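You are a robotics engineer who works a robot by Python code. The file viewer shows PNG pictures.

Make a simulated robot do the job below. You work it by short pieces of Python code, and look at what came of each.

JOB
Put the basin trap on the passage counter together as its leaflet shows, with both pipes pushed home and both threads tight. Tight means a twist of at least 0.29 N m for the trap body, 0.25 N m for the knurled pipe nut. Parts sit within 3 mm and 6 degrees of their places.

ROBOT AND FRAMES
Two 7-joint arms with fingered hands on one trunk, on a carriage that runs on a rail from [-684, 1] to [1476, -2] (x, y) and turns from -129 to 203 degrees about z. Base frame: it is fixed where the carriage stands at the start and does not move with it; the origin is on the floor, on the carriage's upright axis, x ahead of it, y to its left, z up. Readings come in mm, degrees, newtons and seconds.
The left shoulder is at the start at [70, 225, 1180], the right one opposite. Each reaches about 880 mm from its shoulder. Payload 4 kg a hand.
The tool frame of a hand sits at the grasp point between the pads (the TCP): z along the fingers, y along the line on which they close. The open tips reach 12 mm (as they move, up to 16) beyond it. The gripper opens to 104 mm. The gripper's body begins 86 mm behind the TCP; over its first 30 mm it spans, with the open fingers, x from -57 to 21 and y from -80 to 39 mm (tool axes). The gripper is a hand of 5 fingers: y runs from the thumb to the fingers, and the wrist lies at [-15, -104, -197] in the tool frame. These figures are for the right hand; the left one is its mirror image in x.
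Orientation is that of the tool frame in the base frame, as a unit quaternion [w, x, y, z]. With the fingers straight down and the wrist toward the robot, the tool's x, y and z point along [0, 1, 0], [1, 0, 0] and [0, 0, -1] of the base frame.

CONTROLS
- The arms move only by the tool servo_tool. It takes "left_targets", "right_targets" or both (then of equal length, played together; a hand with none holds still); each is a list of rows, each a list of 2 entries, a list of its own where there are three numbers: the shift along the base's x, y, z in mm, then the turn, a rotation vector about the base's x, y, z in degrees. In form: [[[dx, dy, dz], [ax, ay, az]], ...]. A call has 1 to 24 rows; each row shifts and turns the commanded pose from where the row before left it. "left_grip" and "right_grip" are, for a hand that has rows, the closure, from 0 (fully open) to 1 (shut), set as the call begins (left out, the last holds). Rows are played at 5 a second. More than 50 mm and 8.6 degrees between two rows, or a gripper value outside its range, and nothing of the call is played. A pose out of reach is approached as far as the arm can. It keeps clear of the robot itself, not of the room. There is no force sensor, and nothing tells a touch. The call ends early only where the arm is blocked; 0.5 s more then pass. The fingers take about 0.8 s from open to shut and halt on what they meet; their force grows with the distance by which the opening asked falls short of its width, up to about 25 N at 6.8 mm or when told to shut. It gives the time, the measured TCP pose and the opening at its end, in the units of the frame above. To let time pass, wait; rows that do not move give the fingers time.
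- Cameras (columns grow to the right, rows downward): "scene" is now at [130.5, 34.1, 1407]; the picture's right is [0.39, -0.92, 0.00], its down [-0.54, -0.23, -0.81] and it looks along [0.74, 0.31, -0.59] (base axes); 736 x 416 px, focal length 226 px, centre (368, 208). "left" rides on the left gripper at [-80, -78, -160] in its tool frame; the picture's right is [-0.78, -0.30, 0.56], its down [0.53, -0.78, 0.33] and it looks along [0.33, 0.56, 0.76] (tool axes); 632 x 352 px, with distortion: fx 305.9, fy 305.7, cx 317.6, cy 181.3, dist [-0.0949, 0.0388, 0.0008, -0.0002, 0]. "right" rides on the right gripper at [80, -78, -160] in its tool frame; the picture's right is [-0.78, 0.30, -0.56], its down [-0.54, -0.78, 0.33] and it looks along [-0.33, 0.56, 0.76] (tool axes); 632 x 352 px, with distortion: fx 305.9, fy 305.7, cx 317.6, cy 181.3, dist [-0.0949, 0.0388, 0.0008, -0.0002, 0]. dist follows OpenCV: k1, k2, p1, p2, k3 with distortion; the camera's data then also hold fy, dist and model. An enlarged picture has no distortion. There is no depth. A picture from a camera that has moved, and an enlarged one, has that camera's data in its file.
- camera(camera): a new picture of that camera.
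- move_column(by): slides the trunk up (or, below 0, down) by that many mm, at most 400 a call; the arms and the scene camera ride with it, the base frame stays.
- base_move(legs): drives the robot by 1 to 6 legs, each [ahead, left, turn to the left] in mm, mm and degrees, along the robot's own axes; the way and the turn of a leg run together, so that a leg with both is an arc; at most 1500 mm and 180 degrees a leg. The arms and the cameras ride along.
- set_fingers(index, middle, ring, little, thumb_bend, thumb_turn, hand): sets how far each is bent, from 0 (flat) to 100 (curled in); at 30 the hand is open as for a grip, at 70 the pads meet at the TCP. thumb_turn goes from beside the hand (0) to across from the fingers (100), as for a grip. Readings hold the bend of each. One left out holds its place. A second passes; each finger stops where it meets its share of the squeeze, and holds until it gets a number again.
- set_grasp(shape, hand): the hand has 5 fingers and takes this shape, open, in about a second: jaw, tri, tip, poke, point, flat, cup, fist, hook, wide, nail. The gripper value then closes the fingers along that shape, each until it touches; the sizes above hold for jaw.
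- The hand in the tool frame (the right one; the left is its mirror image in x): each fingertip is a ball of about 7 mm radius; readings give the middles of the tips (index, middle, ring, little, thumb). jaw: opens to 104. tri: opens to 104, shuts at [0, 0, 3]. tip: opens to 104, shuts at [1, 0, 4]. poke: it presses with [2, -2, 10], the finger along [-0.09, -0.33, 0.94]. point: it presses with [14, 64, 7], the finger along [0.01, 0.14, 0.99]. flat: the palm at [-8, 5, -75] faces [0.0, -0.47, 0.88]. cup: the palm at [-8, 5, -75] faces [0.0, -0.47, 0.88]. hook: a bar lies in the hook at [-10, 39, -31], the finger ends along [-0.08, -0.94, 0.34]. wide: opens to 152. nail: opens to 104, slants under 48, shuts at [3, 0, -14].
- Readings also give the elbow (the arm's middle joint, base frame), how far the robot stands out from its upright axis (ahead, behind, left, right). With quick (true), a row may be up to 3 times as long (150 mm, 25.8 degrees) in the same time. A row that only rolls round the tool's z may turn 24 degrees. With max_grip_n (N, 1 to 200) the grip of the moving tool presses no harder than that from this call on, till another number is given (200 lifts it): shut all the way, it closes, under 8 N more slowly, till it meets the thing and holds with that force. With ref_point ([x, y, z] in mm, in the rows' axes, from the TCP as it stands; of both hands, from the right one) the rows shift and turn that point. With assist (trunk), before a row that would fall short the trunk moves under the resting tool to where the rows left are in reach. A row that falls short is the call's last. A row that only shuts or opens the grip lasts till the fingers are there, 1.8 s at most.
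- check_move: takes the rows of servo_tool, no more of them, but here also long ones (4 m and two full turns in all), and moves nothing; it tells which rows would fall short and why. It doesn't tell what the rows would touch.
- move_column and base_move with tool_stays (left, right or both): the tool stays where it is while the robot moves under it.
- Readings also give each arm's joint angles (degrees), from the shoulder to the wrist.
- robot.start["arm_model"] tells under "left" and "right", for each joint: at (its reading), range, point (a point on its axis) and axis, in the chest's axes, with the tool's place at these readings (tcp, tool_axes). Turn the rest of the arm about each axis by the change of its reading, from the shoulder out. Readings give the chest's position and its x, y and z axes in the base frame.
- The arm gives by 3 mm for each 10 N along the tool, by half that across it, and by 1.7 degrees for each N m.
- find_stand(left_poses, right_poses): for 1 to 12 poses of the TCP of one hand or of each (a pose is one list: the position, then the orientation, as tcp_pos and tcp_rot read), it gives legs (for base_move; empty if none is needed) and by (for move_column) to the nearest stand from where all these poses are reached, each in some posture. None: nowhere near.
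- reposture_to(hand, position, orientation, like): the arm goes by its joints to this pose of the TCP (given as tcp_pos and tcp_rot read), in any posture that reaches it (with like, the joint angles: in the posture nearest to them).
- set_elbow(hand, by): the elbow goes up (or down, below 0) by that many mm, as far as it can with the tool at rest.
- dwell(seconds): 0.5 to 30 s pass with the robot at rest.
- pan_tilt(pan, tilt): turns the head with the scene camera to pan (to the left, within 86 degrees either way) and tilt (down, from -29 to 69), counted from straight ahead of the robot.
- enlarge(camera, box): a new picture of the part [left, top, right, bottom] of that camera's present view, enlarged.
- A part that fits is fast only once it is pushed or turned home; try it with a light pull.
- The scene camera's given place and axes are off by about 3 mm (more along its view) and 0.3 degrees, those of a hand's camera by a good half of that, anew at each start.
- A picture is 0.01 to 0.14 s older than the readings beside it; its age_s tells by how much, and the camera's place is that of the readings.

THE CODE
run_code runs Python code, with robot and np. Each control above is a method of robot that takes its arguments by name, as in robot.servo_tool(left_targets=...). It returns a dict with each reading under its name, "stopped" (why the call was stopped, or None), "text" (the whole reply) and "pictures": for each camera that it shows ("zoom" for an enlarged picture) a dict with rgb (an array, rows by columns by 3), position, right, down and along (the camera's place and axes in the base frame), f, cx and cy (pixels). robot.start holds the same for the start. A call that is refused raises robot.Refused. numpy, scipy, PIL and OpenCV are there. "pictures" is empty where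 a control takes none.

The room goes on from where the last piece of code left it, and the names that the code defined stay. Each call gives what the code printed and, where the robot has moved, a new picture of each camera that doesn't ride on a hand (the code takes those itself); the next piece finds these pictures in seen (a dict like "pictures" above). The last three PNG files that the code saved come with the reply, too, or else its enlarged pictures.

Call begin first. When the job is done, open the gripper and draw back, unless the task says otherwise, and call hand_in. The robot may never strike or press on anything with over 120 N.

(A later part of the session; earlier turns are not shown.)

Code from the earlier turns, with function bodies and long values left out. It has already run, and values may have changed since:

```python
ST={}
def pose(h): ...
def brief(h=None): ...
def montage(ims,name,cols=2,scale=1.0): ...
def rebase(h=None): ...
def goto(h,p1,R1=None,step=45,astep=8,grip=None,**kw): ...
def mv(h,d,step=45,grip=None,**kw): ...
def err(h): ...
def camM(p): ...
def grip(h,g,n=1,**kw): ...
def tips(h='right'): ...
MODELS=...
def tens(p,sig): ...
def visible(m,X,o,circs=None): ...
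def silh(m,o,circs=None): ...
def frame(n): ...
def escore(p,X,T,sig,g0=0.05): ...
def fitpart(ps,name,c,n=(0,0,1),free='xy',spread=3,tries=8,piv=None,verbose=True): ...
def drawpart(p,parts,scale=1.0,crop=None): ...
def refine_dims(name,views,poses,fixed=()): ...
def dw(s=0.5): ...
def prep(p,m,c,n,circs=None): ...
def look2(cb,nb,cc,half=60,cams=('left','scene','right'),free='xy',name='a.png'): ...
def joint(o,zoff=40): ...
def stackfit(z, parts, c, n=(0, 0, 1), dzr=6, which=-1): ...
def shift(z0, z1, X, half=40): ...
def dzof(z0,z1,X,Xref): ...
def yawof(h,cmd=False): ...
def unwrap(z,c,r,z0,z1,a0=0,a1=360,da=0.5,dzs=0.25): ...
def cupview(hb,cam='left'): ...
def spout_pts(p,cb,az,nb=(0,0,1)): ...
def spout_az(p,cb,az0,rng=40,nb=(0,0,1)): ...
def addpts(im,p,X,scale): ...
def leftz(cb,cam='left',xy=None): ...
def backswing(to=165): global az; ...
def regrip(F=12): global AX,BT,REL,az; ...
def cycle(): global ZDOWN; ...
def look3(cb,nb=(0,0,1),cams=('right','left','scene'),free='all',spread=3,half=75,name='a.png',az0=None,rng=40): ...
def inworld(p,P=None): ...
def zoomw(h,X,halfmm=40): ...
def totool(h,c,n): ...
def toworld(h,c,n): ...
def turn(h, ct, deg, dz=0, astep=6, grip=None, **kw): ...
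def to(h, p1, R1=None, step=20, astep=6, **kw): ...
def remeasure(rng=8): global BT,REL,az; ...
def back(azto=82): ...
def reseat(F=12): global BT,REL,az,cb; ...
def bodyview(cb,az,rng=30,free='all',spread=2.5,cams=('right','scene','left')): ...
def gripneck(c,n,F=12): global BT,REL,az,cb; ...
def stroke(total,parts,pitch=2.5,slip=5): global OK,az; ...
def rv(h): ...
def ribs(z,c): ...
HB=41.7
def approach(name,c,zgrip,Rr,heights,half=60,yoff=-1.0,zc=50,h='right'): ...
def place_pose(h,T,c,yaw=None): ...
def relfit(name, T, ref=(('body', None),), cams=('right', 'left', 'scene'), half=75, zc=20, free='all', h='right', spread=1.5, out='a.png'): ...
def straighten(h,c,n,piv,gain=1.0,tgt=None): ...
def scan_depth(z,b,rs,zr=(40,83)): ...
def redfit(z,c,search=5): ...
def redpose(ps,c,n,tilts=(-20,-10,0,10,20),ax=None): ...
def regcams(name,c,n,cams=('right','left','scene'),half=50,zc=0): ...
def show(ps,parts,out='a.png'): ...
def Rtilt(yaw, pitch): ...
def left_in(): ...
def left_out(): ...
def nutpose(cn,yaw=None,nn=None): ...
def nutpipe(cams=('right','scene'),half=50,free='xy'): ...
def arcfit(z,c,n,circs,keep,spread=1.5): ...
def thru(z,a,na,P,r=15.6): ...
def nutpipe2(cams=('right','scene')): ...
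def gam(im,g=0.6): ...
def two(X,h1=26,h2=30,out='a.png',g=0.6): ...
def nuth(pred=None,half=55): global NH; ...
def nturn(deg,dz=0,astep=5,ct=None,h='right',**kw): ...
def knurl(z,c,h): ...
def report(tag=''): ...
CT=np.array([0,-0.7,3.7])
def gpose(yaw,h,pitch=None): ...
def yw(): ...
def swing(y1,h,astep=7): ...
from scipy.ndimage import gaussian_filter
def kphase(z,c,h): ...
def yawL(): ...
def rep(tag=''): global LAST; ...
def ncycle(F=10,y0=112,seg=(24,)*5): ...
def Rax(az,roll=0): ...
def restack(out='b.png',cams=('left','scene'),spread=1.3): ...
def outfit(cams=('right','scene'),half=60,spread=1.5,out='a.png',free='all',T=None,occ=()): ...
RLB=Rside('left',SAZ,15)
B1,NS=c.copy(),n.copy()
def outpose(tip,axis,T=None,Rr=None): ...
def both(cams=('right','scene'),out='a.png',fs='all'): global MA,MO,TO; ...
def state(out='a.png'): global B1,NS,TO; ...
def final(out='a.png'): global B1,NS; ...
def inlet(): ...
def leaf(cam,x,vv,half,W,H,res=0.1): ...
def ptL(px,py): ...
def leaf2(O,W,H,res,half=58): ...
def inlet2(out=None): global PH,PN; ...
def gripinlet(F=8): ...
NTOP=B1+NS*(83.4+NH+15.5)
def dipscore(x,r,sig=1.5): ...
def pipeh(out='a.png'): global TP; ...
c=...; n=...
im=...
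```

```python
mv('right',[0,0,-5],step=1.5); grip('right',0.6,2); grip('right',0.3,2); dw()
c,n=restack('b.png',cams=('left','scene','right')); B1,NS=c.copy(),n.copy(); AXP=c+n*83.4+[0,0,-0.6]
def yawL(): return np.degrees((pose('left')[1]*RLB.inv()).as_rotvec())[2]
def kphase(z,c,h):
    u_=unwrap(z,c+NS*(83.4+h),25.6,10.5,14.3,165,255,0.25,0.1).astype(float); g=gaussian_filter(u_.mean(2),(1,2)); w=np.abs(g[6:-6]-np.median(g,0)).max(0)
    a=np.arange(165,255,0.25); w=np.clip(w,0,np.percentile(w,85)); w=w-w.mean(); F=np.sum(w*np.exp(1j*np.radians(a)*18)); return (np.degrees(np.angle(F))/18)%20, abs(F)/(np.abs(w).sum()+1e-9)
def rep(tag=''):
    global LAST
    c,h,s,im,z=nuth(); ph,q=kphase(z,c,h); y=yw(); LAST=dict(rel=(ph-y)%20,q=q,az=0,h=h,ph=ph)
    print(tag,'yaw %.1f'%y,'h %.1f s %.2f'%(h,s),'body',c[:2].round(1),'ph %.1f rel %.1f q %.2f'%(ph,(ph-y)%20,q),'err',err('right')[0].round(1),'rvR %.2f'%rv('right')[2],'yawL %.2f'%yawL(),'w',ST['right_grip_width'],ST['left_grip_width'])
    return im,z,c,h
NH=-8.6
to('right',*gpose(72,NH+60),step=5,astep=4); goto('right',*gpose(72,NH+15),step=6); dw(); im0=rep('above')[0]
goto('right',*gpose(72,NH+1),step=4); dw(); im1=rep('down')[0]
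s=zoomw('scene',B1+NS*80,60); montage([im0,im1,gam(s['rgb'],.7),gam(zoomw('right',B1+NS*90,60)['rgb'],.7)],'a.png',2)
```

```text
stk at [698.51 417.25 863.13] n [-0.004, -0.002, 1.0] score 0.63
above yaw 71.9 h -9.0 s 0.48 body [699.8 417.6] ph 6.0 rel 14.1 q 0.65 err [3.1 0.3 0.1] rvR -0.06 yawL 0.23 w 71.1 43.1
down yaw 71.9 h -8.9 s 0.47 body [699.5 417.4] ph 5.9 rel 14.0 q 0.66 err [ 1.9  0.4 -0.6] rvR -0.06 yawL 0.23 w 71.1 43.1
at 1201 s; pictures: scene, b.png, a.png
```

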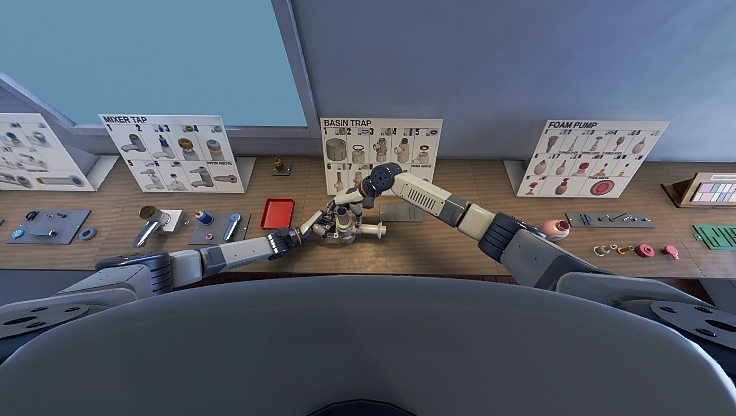

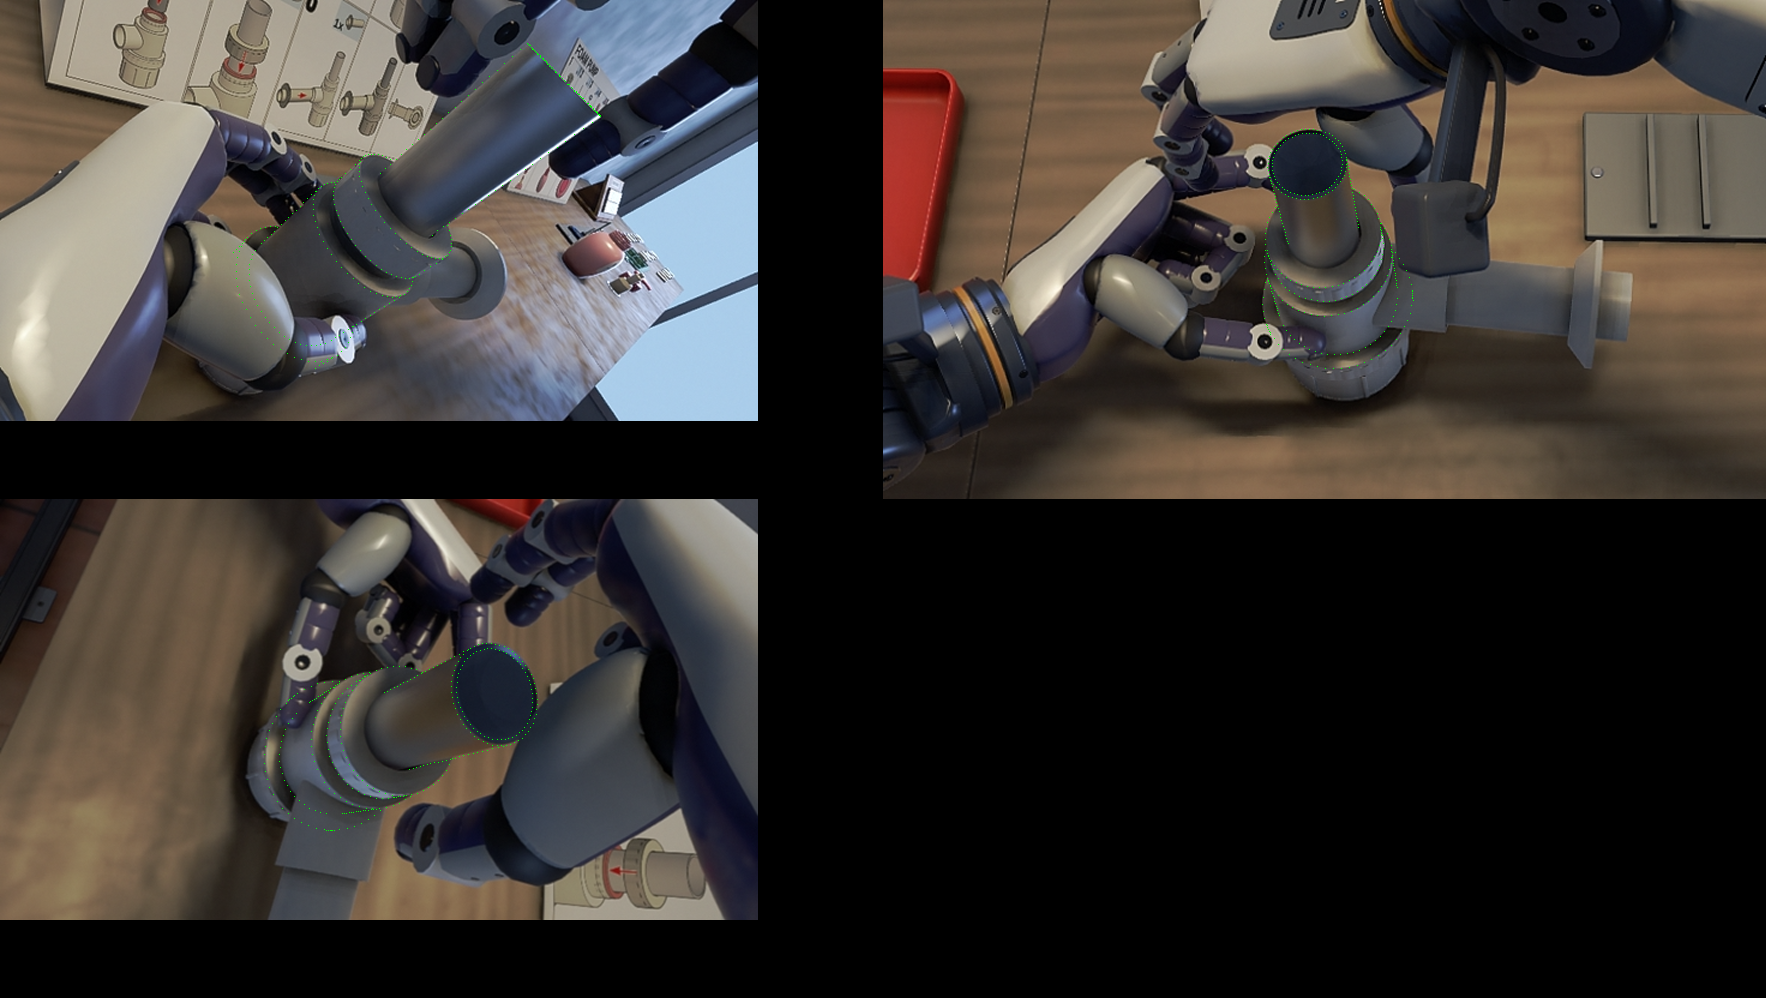

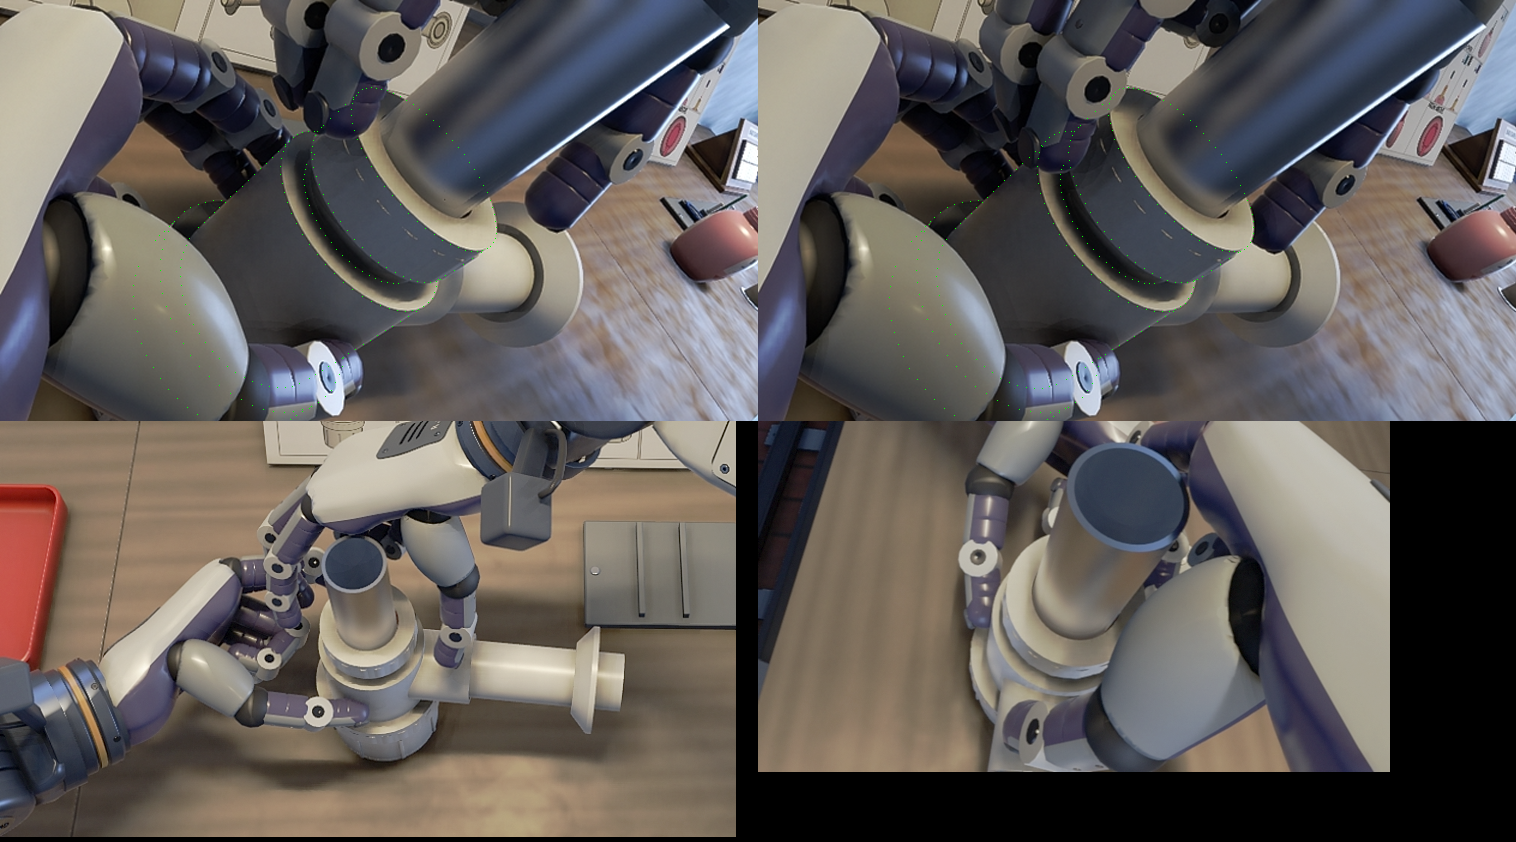

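```python
grip('right',0.42,1); rebase('left'); mv('left',[0,0,-1.2],step=1.2); dw()
grip('left',1.0,2,max_grip_n=4); grip('left',0.42,2); grip('left',0.28,2); dw(1.5)
c,n=restack('b.png',cams=('left','scene')); B1,NS=c.copy(),n.copy(); print('cup bottom',c-n*HB)
p,Rr=pose('left'); d=(B1+NS*40.5)-(p+Rr.apply([0,-1.3,3.7])); print(d)
rebase('left'); mv('left',[0.8*(d[0]-1.0),0.6*d[1],0.6*d[2]],step=2); dw(); p,Rr=pose('left'); print((p+Rr.apply(tips('left')))[[0,1,4]]-(B1+NS*41.3))
```

```text
stk at [698.39 417.33 862.3 ] n [-0.005, 0.0, 1.0] score 0.68
cup bottom [698.59 417.32 820.6 ]
[ 6.17 -2.55  0.68]
[[  6.17  48.02   8.92]
 [  0.6   48.42  -8.63]
 [ -6.59 -41.55   0.37]]
at 1209 s; pictures: scene, b.png
```

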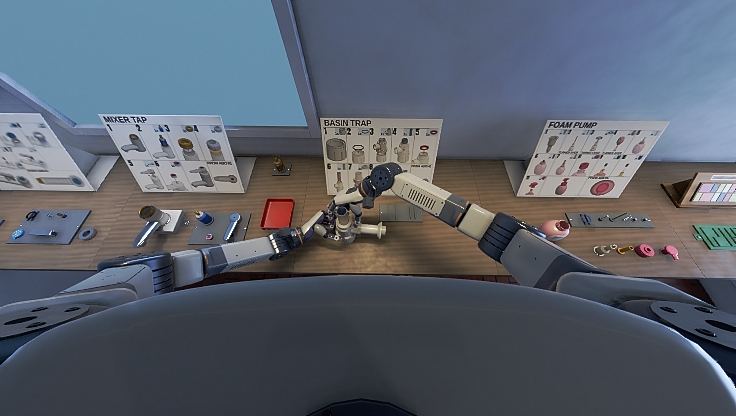

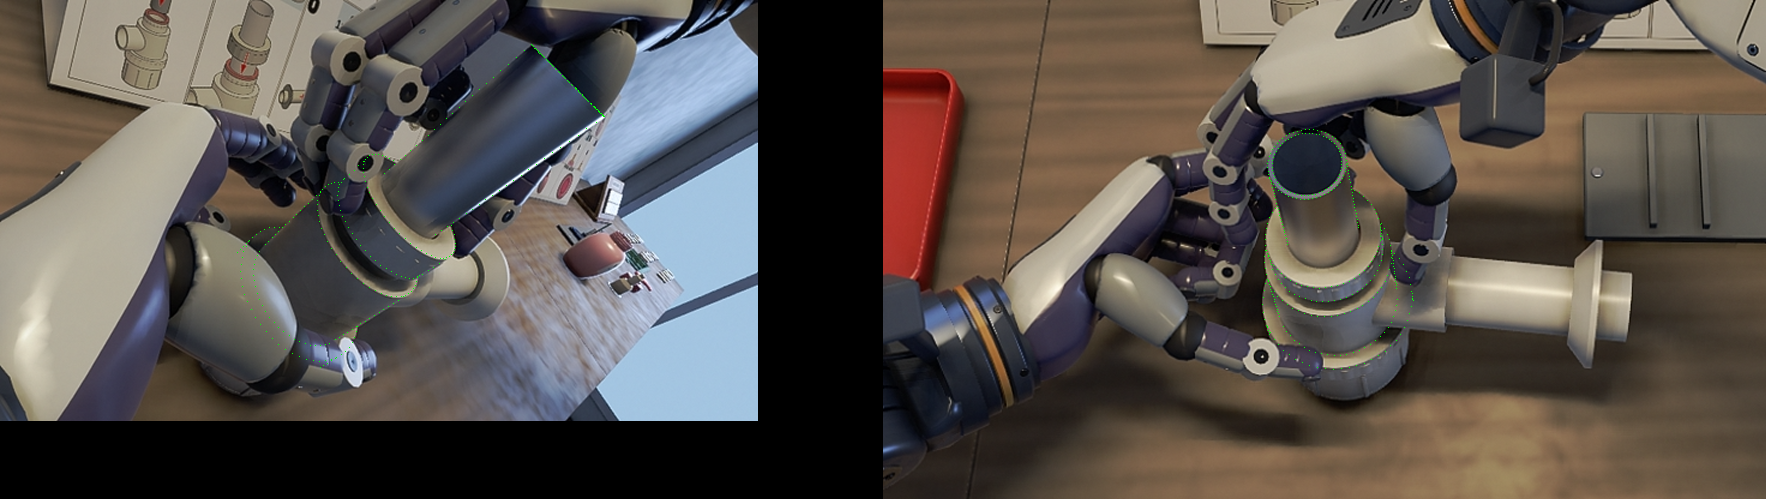

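```python
mv('left',[0,-1.3,-0.3],step=1.5); dw(); grip('left',0.36,1,max_grip_n=4); grip('left',1.0,2,max_grip_n=4); grip('left',1.0,2,max_grip_n=22); dw()
c,n=restack('b.png',cams=('left','scene')); B1,NS=c.copy(),n.copy(); AXP=c+n*83.4+[0,0,-0.6]; p,Rr=pose('left'); print((p+Rr.apply(tips('left')))[[0,1,4]]-(B1+NS*41.3))
grip('right',0.35,1); swing(20,NH+1.0); dw(); rep('swung')
p,Rr=pose('right'); d=p+Rr.apply(CT)-AXP-NS*(NH+8.7); print('grip centre off',d)
if np.linalg.norm(d)>2.2: rebase('right'); mv('right',-0.5*d,step=2); dw()
grip('right',0.42,1,max_grip_n=8); grip('right',1.0,2,max_grip_n=8); grip('right',1.0,1,max_grip_n=20); dw(); rebase('right'); ims=[rep('closed')[0]]
for k in range(4):
    nturn(6,0.04,astep=2,ct=CT); dw(); im,z,c,h=rep(); ims.append(im)
    if not 34<ST['right_grip_width']<47 or np.linalg.norm(c-B1)>5 or rv('right')[2]<-1.4: break
montage(ims[-4:],'a.png',2)
```

```text
stk at [697.85 416.44 862.78] n [0.0, 0.002, 1.0] score 0.68
[[  4.84  33.89   7.38]
 [ -0.18  33.84 -10.33]
 [ -4.84 -31.96  -1.61]]
swung yaw 20.3 h -9.1 s 0.48 body [698.2 416.6] ph 7.3 rel 7.0 q 0.65 err [-0.5 -1.8 -0.2] rvR 0.27 yawL 0.23 w 66.0 47.2
grip centre off [-0.46 -1.77  0.98]
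closed yaw 20.3 h -9.1 s 0.48 body [698.7 416.3] ph 7.2 rel 6.9 q 0.69 err [0. 0. 0.] rvR 0.00 yawL 0.23 w 42.3 46.7
 yaw 25.7 h -9.1 s 0.49 body [698.3 416.4] ph 8.0 rel 2.3 q 0.68 err [0.  1.4 0.5] rvR -0.59 yawL 0.48 w 41.7 46.7
 yaw 31.4 h -9.2 s 0.49 body [698.8 416.5] ph 10.9 rel 19.5 q 0.66 err [0.4 1.5 0.4] rvR -0.90 yawL 0.87 w 41.4 45.6
 yaw 37.6 h -9.2 s 0.47 body [699. 417.] ph 2.2 rel 4.6 q 0.67 err [ 1.2 -1.   0.8] rvR -0.63 yawL 0.57 w 41.2 45.4
 yaw 44.0 h -9.2 s 0.47 body [698.5 416.8] ph 11.4 rel 7.3 q 0.67 err [0.4 0.6 0.6] rvR -0.24 yawL 0.41 w 41.3 45.7
at 1227 s; pictures: scene, b.png, a.png
```

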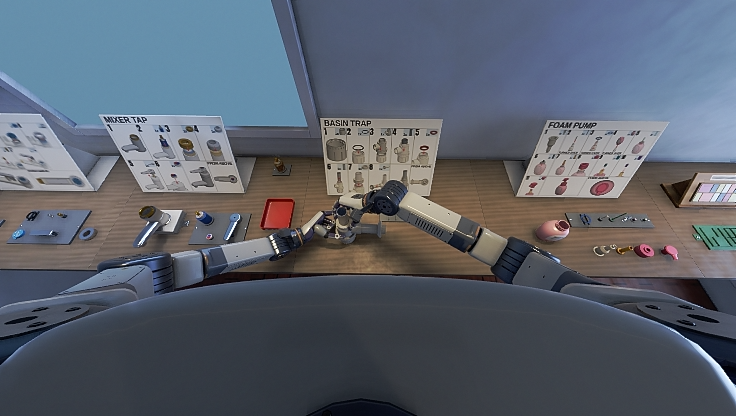

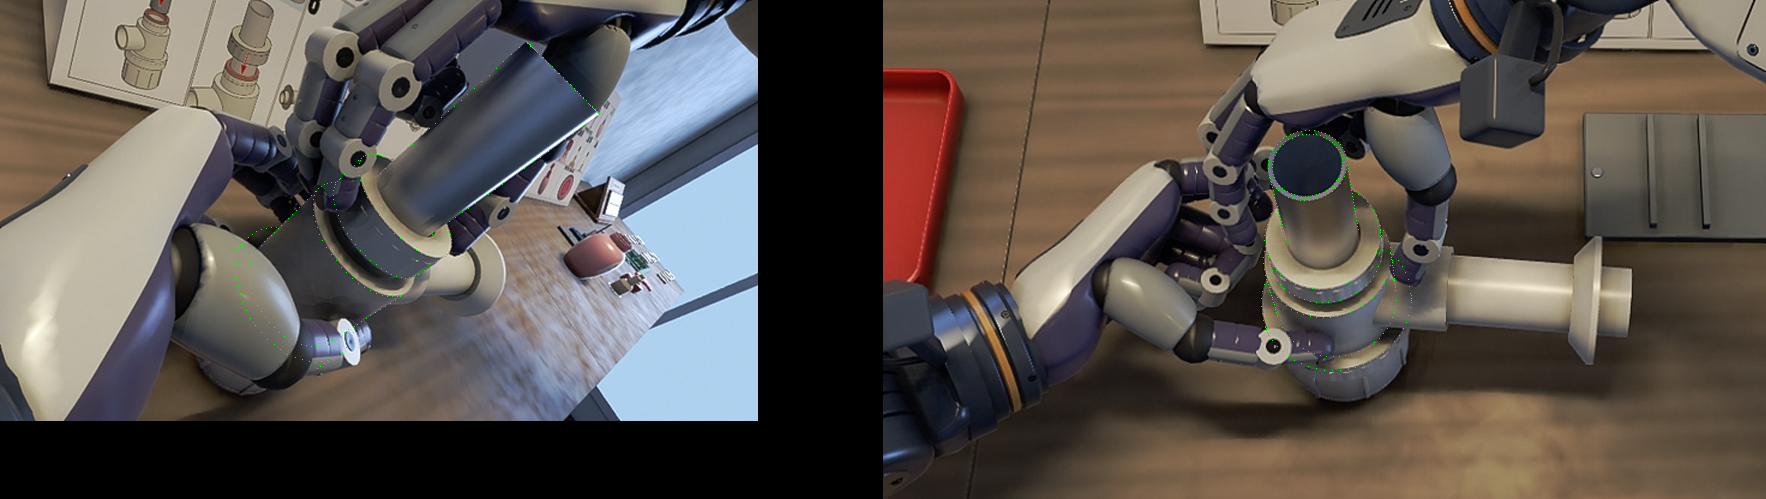

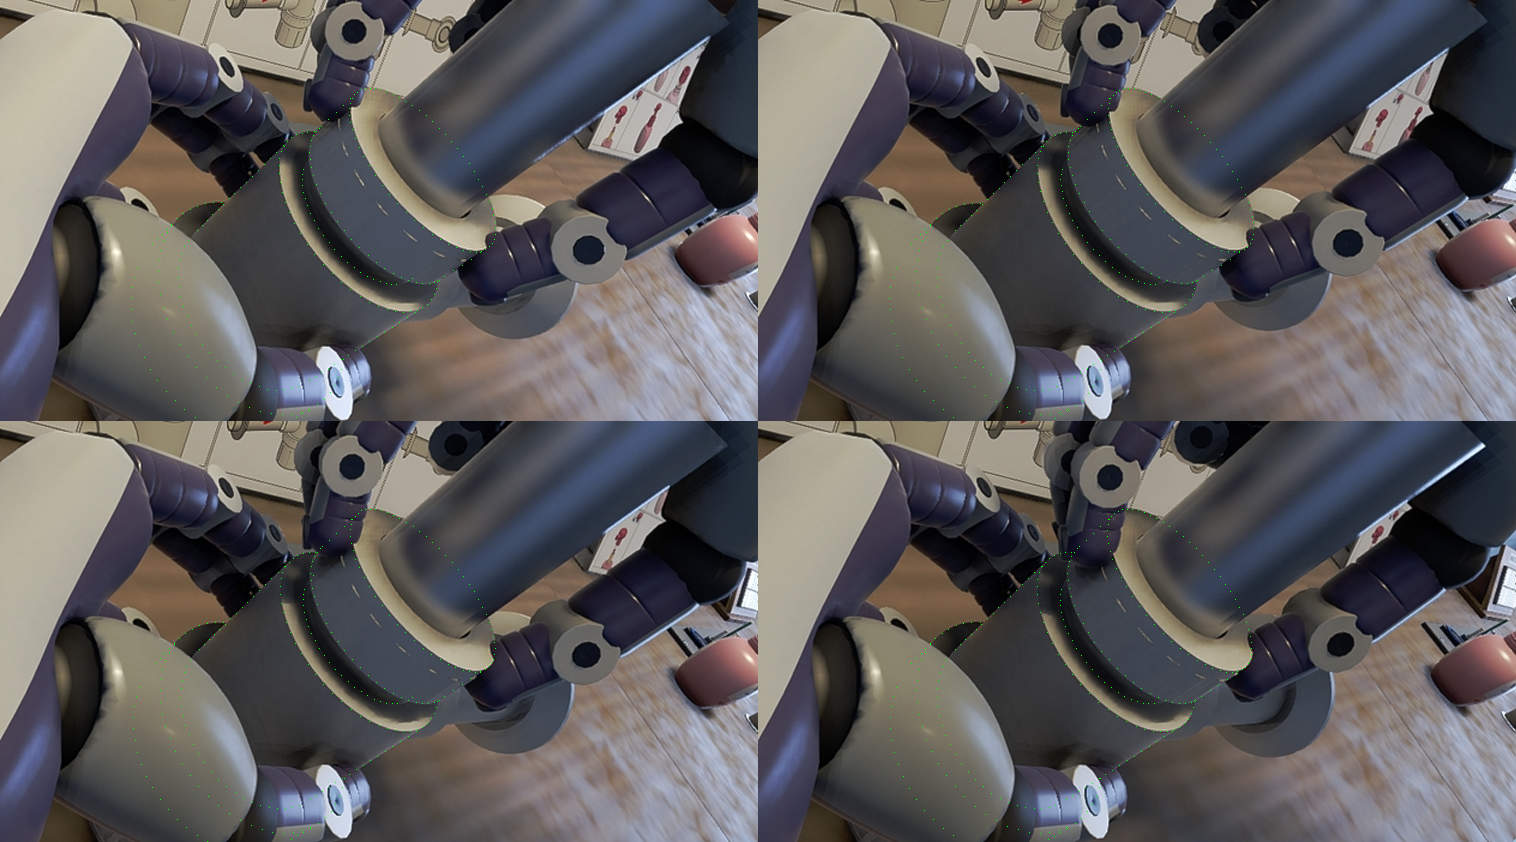

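```python
grip('right',1.0,1,max_grip_n=10); UN=24
for s in (34,34): nturn(s,2.5*s/360,ct=CT); dw(); im,z,c,h=rep(); UN+=s
def ucycle(F=10,y0=-8,seg=(60,60)):
    global UN
    grip('right',0.35,2); swing(y0,NH+0.8); dw()
    p,Rr=pose('right'); d=p+Rr.apply(CT)-AXP-NS*(NH+8.7); print('grip centre off',d)
    if np.linalg.norm(d)>2.5: rebase('right'); mv('right',-0.5*d,step=2); dw()
    grip('right',0.42,1,max_grip_n=F); grip('right',1.0,2,max_grip_n=F); dw(); rebase('right'); ims=[rep('closed')[0]]
    for k,s in enumerate(seg):
        nturn(s,2.5*s/360,ct=CT); dw(); im,z,c,h=rep(); ims.append(im); UN+=s
        if not 36<ST['right_grip_width']<47 or np.linalg.norm(c-B1)>5 or abs(rv('right')[2])>0.7 or ST['left_grip_width']<42: print('STOP'); return False,ims
    return True,ims
for i in range(3):
    ok,ims=ucycle()
    if not ok: break
print(UN); montage(ims,'a.png',2); brief()
```

```text
yaw 78.3 h -12.3 s 0.41 body [702.1 418.9] ph 4.9 rel 6.6 q 0.59 err [1.6 0.9 0.5] rvR 0.06 yawL 0.27 w 43.3 45.7
 yaw 112.3 h -17.7 s 0.38 body [698.7 416.8] ph 18.3 rel 6.0 q 0.37 err [2.4 1.  0.8] rvR 0.06 yawL 0.25 w 43.3 45.6
grip centre off [-0.61 -0.29  1.71]
closed yaw -8.1 h -21.0 s 0.40 body [703.  419.5] ph 14.4 rel 2.4 q 0.05 err [0. 0. 0.] rvR 0.00 yawL 0.23 w 43.3 45.4
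 yaw 51.8 h -25.1 s 0.44 body [698.7 415.6] ph 2.4 rel 10.5 q 0.10 err [-0.9  0.1 -1.2] rvR -0.11 yawL 0.48 w 42.3 45.4
 yaw 111.8 h -28.0 s 0.36 body [705.3 417.9] ph 5.4 rel 13.6 q 0.19 err [-0.6  0.3 -0.1] rvR -0.14 yawL 0.41 w 40.1 45.4
STOP
212
left pos [692.3 419.4 903.2] x [-0.26  0.03 -0.97] y [0.09 1.   0.  ] z [ 0.96 -0.08 -0.26] w 45.4 J [25.6, 39.2, -85.1, 69.4, 30.1, 36.9, 91.2]
right pos [695.6 418.2 943. ] x [ 0.34 -0.85  0.39] y [-0.93 -0.37  0.01] z [ 0.14 -0.36 -0.92] w 40.1 J [48.7, 0.6, -72.8, 49.6, 92.2, -78.8, -65.5]
t 1249.0 stopped None
at 1249 s; pictures: scene, a.png
```

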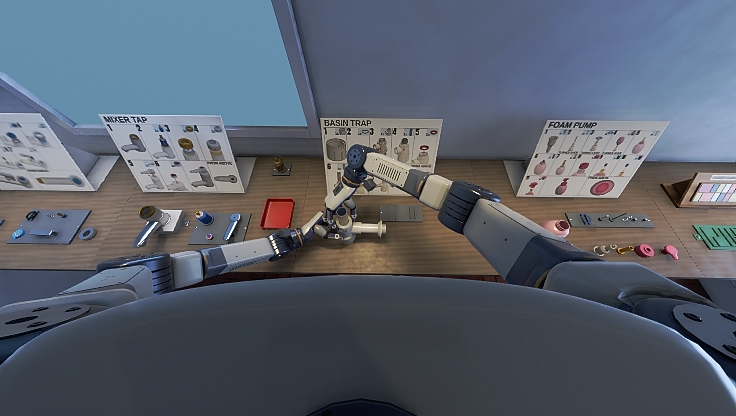

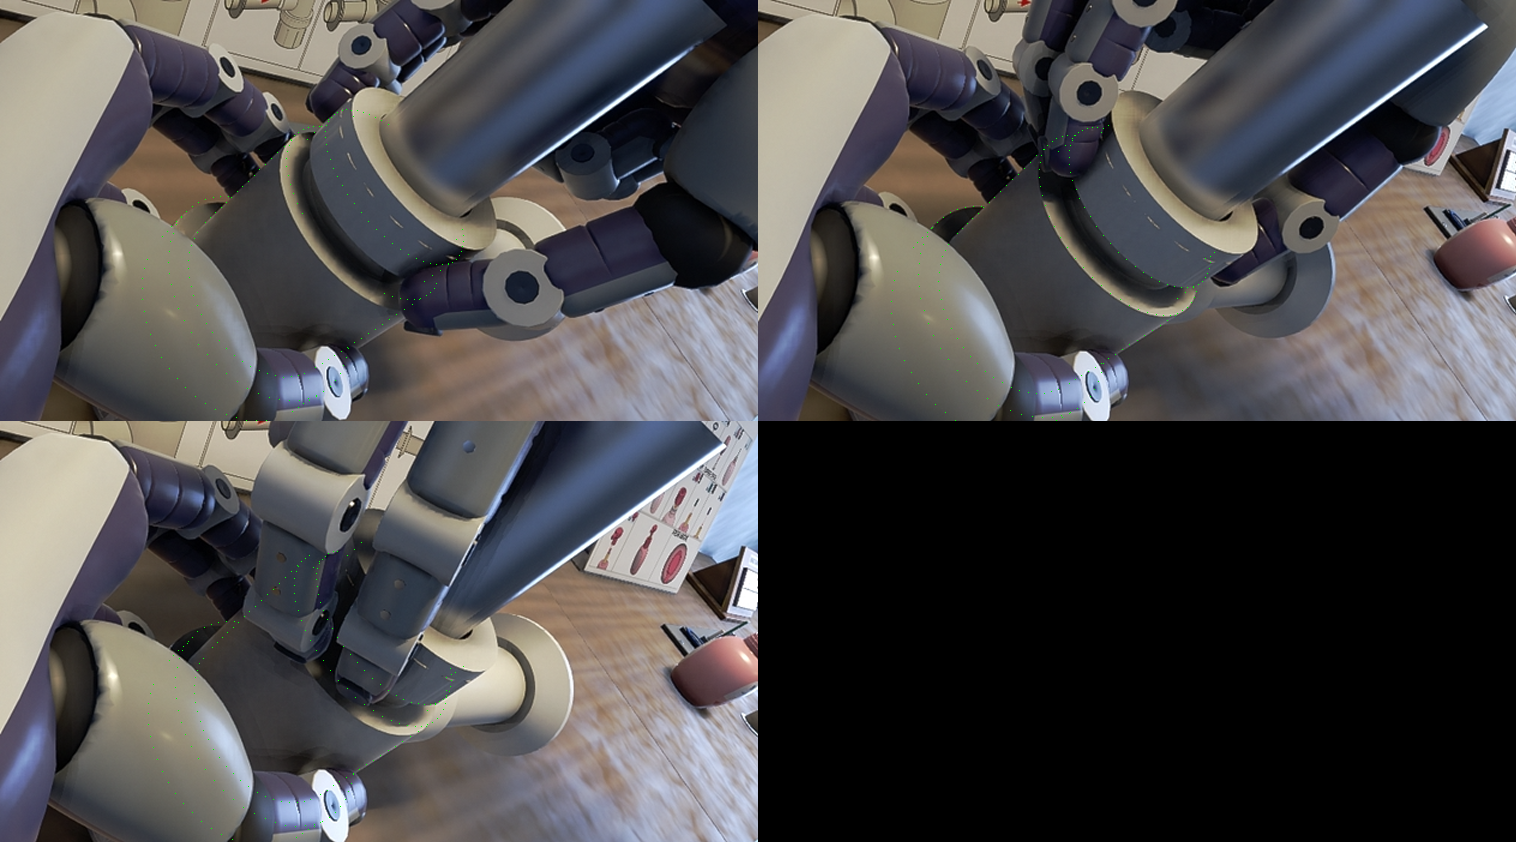

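```python
MODELS['barrel']=dict(circ=[[65.6,29],[65.6,21.2]],sol=lambda c:[(35,65.6,29),(65.6,83.6,21.4)])
def nuth(pred=None,half=50):
    global NH
    pred=-9.1+UN*2.5/360; NH=pred
    z=zoomw('left',B1+NS*80,half); c,zo,s,im=stackfit(z,[('barrel',0),('nuts',83.4+pred)],B1,NS,dzr=1.5)
    return c,zo-83.4,s,im,z
NH=-9.1+UN*2.5/360
grip('right',0.35,2); to('right',*gpose(110,NH+1),step=3); swing(60,NH+1); dw(); im,z,c,h=rep('open')
c,n=restack('b.png',cams=('left','scene')); print(B1,NS); montage([im],'a.png',1)
```

```text
open yaw 60.3 h -8.1 s 0.67 body [698.2 417.3] ph 13.0 rel 12.7 q 0.70 err [-1.1  0.2  0.4] rvR 0.30 yawL 0.32 w 71.2 45.5
stk at [699.15 417.28 862.4 ] n [-0.007, 0.002, 1.0] score 0.68
[697.85 416.44 862.78] [0. 0. 1.]
at 1255 s; pictures: scene, b.png, a.png
```

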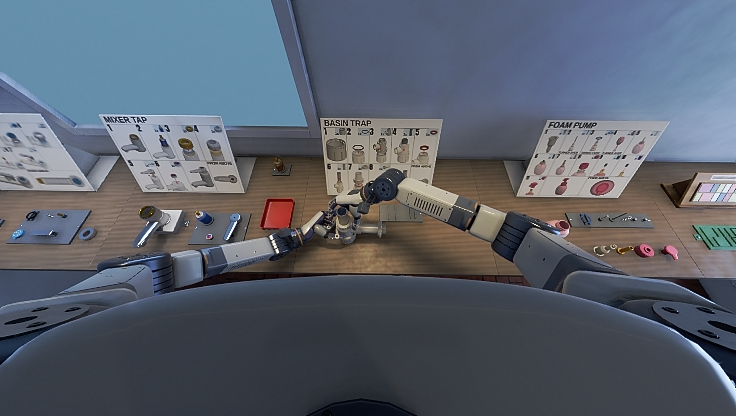

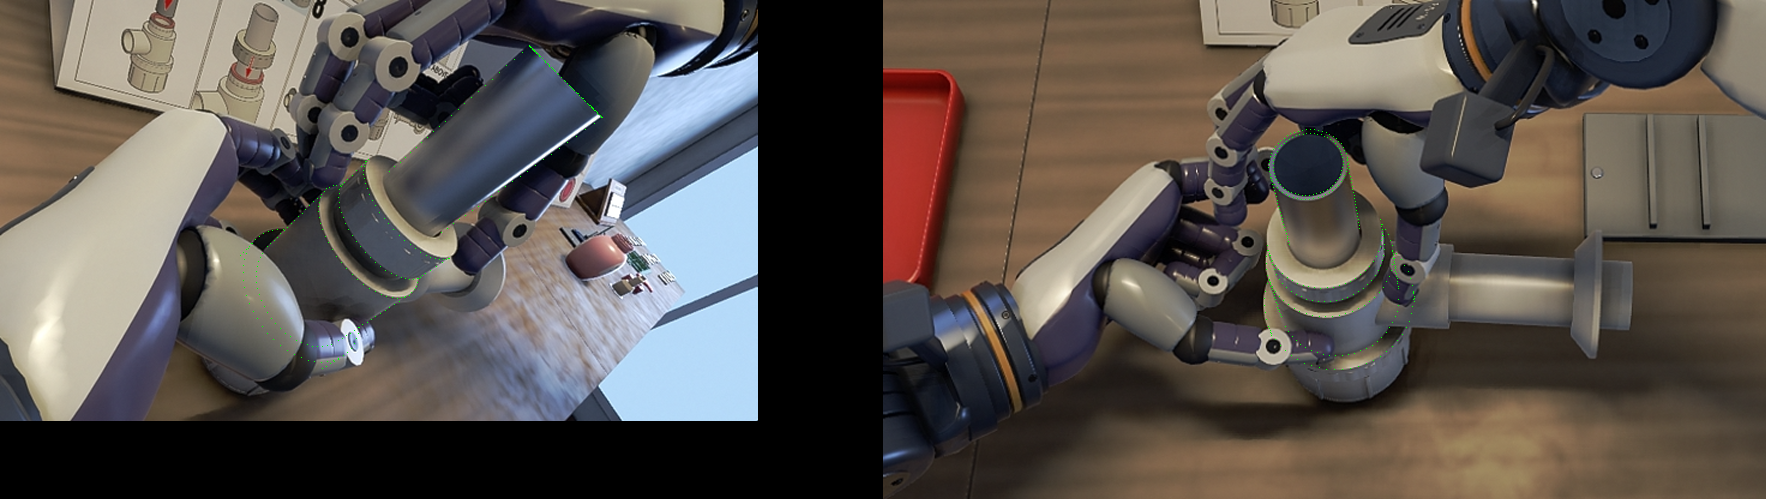

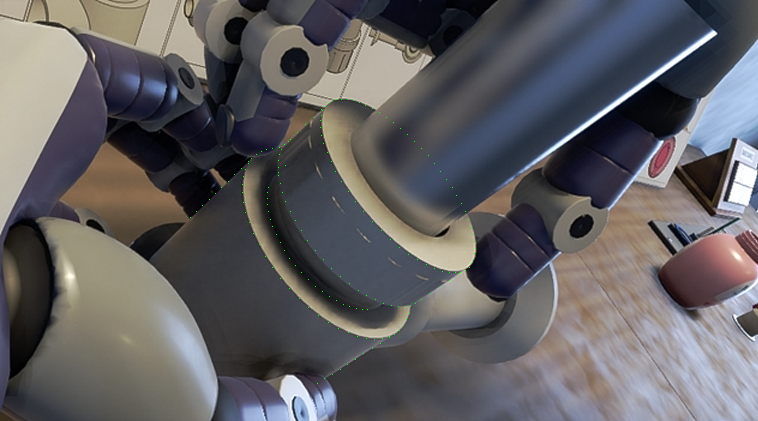

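```python
B1,NS=c.copy(),n.copy(); AXP=c+n*83.4+[0,0,-0.6]
for i in range(3):
    ok,ims=ucycle()
    if not ok: break
print(UN); montage(ims,'a.png',2); brief()
```

```text
grip centre off [ 1.04 -0.45  0.71]
closed yaw -8.1 h -7.8 s 0.62 body [699.6 417.7] ph 12.6 rel 0.7 q 0.63 err [0. 0. 0.] rvR 0.00 yawL 0.32 w 44.3 45.4
 yaw 51.8 h -7.4 s 0.60 body [699.6 416.1] ph 11.6 rel 19.8 q 0.66 err [-0.1  0.1 -0.7] rvR -0.12 yawL 0.32 w 44.0 45.4
 yaw 111.5 h -6.7 s 0.44 body [700.  415.6] ph 7.8 rel 16.3 q 0.12 err [-1.   0.2 -0.5] rvR -0.47 yawL 0.32 w 44.7 45.0
grip centre off [-1.99  0.05  0.31]
closed yaw -7.8 h -6.9 s 0.58 body [700.6 417.8] ph 11.0 rel 18.8 q 0.55 err [0. 0. 0.] rvR 0.00 yawL 0.32 w 42.7 45.3
 yaw 52.3 h -6.5 s 0.56 body [700.8 418.5] ph 10.0 rel 17.7 q 0.59 err [ 0.5 -1.1  1.2] rvR 0.08 yawL 0.32 w 42.2 45.4
 yaw 112.4 h -5.5 s 0.46 body [701.1 419.8] ph 13.3 rel 0.9 q 0.18 err [ 1.6 -0.4  0.8] rvR 0.14 yawL 0.41 w 41.8 45.6
grip centre off [0.16 0.63 0.86]
closed yaw -7.9 h -6.0 s 0.59 body [701.3 418.8] ph 10.4 rel 18.4 q 0.63 err [0. 0. 0.] rvR 0.00 yawL 0.16 w 43.7 45.1
 yaw 52.1 h -5.6 s 0.58 body [700.6 418.5] ph 9.6 rel 17.5 q 0.64 err [-0.9  0.1 -0.3] rvR 0.02 yawL 0.23 w 43.2 45.1
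 yaw 112.0 h -5.0 s 0.49 body [699.3 417. ] ph 8.3 rel 16.3 q 0.26 err [-1.7 -0.5  0.7] rvR -0.02 yawL 0.25 w 42.9 45.1
572
left pos [692.6 419.8 902.9] x [-0.26  0.03 -0.97] y [0.09 1.   0.  ] z [ 0.96 -0.09 -0.26] w 45.1 J [25.8, 39.0, -85.3, 68.9, 30.0, 37.1, 91.6]
right pos [695.8 418.9 953.1] x [ 0.35 -0.85  0.39] y [-0.93 -0.38 -0.  ] z [ 0.15 -0.36 -0.92] w 42.9 J [52.4, 2.2, -80.1, 51.8, 99.2, -75.9, -64.3]
t 1300.5 stopped None
at 1300 s; pictures: scene, a.png
```

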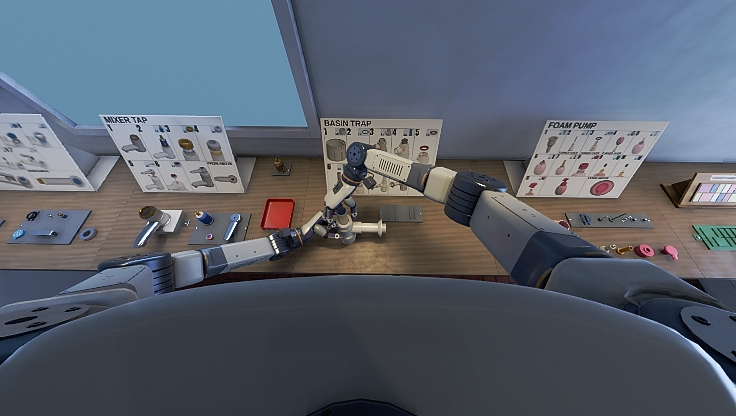

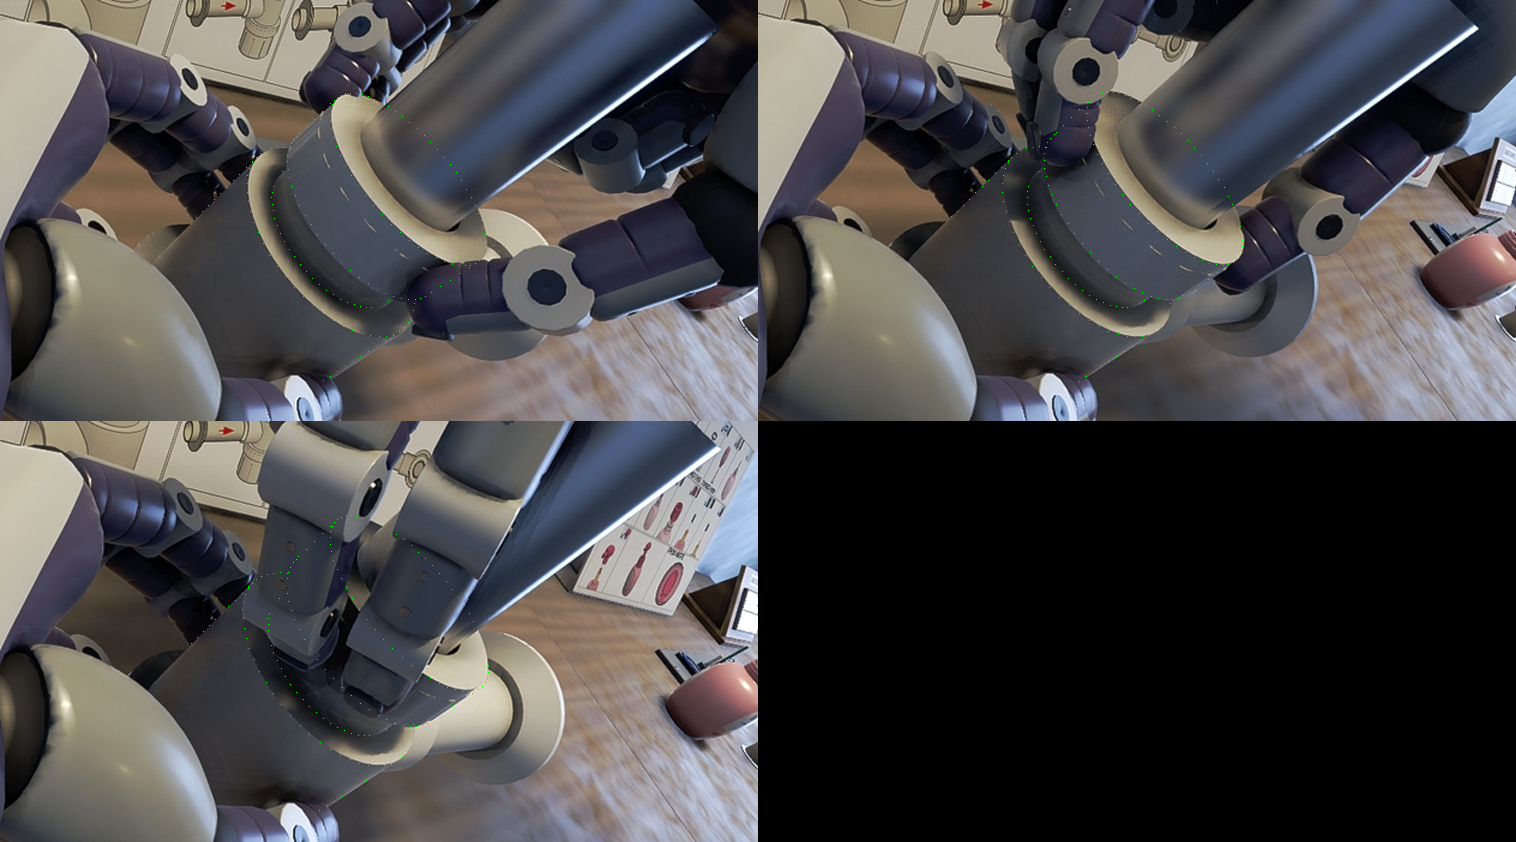

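```python
AXP=AXP+[0.7,0.5,0]
for i in range(3):
    ok,ims=ucycle()
    if not ok: break
print(UN); montage(ims,'a.png',2); brief()
```

```text
grip centre off [ 1.63 -1.37  3.74]
closed yaw -7.8 h -5.4 s 0.61 body [700.8 417.1] ph 8.5 rel 16.3 q 0.66 err [0. 0. 0.] rvR 0.00 yawL 0.23 w 42.9 45.4
 yaw 51.7 h -4.9 s 0.60 body [701.7 417.2] ph 7.6 rel 16.0 q 0.64 err [2.5 1.2 0.4] rvR -0.50 yawL 0.39 w 42.3 45.4
 yaw 112.2 h -4.4 s 0.49 body [701.2 417. ] ph 4.9 rel 12.7 q 0.20 err [ 1.2  0.5 -0.1] rvR 0.02 yawL 0.23 w 42.1 45.4
grip centre off [2.72 0.74 1.21]
closed yaw -8.3 h -4.6 s 0.61 body [701.1 416.8] ph 7.4 rel 15.8 q 0.65 err [0. 0. 0.] rvR 0.00 yawL 0.16 w 43.2 45.7
 yaw 51.7 h -4.0 s 0.59 body [700.7 417. ] ph 7.4 rel 15.7 q 0.66 err [-0.2  1.4  0.5] rvR 0.00 yawL 0.32 w 42.8 45.7
 yaw 111.9 h -3.9 s 0.52 body [701.8 417.1] ph 8.8 rel 16.9 q 0.28 err [ 1.1  1.6 -0.2] rvR 0.16 yawL 0.16 w 42.8 45.7
grip centre off [0.24 0.63 1.77]
closed yaw -8.2 h -3.7 s 0.59 body [701.3 416.7] ph 5.9 rel 14.0 q 0.67 err [0. 0. 0.] rvR 0.00 yawL 0.16 w 42.2 45.7
 yaw 51.8 h -3.4 s 0.59 body [701.4 417. ] ph 4.0 rel 12.2 q 0.65 err [ 0.6 -1.3 -0.5] rvR -0.05 yawL 0.16 w 43.2 45.7
 yaw 111.9 h -3.2 s 0.48 body [700.3 416.8] ph 0.9 rel 9.0 q 0.27 err [-0.9 -2.6 -0.8] rvR 0.09 yawL 0.16 w 40.6 43.2
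932
left pos [693.2 419.7 902.8] x [-0.26  0.03 -0.97] y [0.09 1.   0.  ] z [ 0.96 -0.09 -0.26] w 43.2 J [25.8, 39.1, -85.3, 69.1, 29.9, 37.0, 91.5]
right pos [697.4 417.4 955.2] x [ 0.34 -0.85  0.4 ] y [-0.93 -0.37 -0.  ] z [ 0.15 -0.37 -0.92] w 40.6 J [57.5, 3.0, -90.7, 52.7, 110.0, -71.1, -64.8]
t 1351.6 stopped None
at 1352 s; pictures: scene, a.png
```

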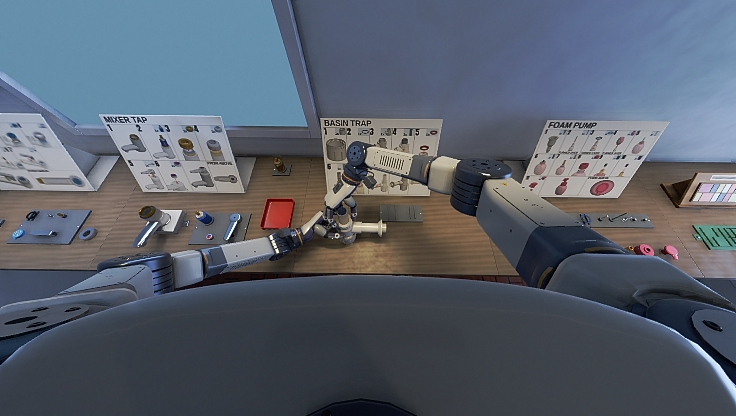

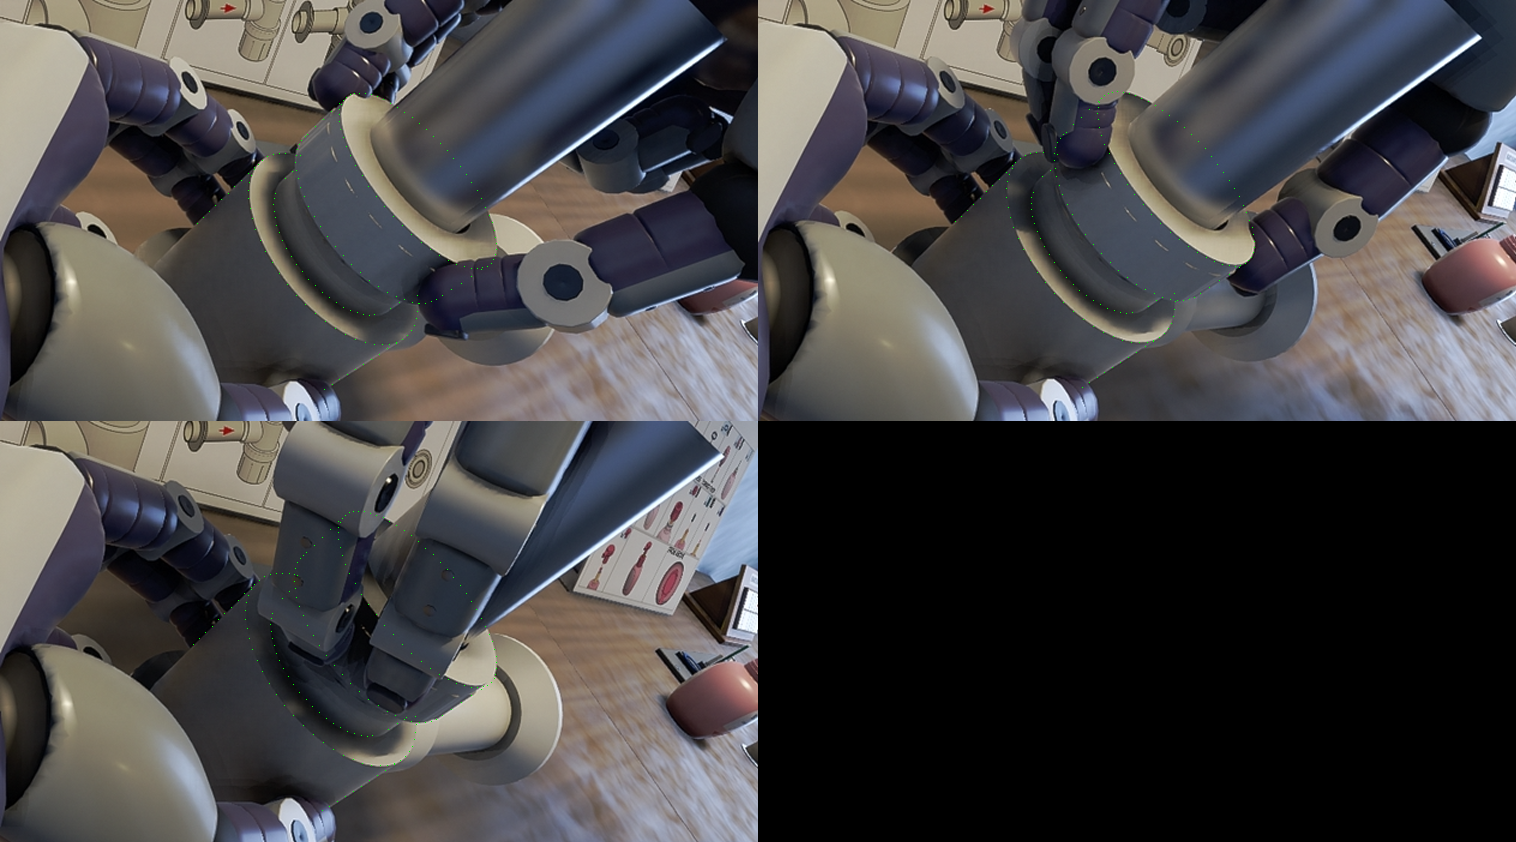

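```python
def relgrip(F=20,over=0.5):
    global B1,NS,AXP
    grip('left',1.0,2,max_grip_n=4); grip('left',0.42,2); grip('left',0.28,2); dw()
    c,n=restack('b.png',cams=('left','scene'),spread=2); B1,NS=c.copy(),n.copy()
    for i in range(2):
        p,Rr=pose('left'); d=(B1+NS*41.0)+[over,0,0]-(p+Rr.apply([0,-1.3,3.7])); print('left off',d)
        if np.linalg.norm(d)<1.3: break
        rebase('left'); mv('left',d*[0.8,0.6,0.6],step=2); dw()
    grip('left',0.36,1,max_grip_n=4); grip('left',1.0,2,max_grip_n=4); grip('left',1.0,2,max_grip_n=F); dw()
    c,n=restack('b.png',cams=('left','scene')); B1,NS=c.copy(),n.copy(); AXP=c+n*83.4+[0,0,-0.8]; p,Rr=pose('left'); print((p+Rr.apply(tips('left')))[[0,1,4]]-(B1+NS*41.3),ST['left_grip_width'])
grip('right',0.35,2); swing(60,NH+1); dw()
MODELS['stk']=dict(circ=[[65.6,29],[16,28.9],[16.4,36],[83.4-3+15.5,25.6],[83.4-3,25.6],[159.1,16],[159.1,14.2]],sol=lambda c:[(0,16.4,36),(16.4,65.6,29),(83.4-3,83.4-3+15.5,25.6),(83,159.1,16)])
relgrip()
ok,ims=ucycle(seg=(40,40))
mv('right',NS*3.5,step=1.2); dw(); im,z,c,h=rep('lift'); print(pose('left')[0]); montage(ims+[im],'a.png',2)
```

```text
stk at [700.81 414.94 862.12] n [-0.002, 0.005, 1.0] score 0.69
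left off [ 4.09 -2.05  1.09]
left off [ 2.19 -1.55 -0.71]
stk at [700.67 414.68 863.15] n [-0.001, 0.0, 1.0] score 0.69
[[  8.11  33.47   7.51]
 [  3.32  34.76  -9.81]
 [ -1.67 -32.39  -2.21]] 48.7
grip centre off [-0.12 -0.86  1.39]
closed yaw -8.2 h -2.5 s 0.58 body [701.8 414.8] ph 6.4 rel 14.6 q 0.68 err [0. 0. 0.] rvR 0.00 yawL 0.16 w 44.9 47.4
 yaw 31.3 h -3.3 s 0.63 body [700.7 415. ] ph 5.0 rel 13.7 q 0.67 err [-1.2  0.3 -2.6] rvR -0.47 yawL 0.16 w 44.8 47.3
 yaw 71.6 h -3.3 s 0.51 body [701.1 414.9] ph 5.7 rel 14.1 q 0.60 err [-0.6  0.1 -2.8] rvR -0.15 yawL 0.16 w 43.9 47.3
lift yaw 71.7 h 0.4 s 0.51 body [701.5 415. ] ph 5.9 rel 14.3 q 0.60 err [ 0.5 -0.8 -3.4] rvR -0.12 yawL 0.16 w 43.5 47.3
[699.5 418.1 904. ]
at 1379 s; pictures: scene, b.png, a.png
```

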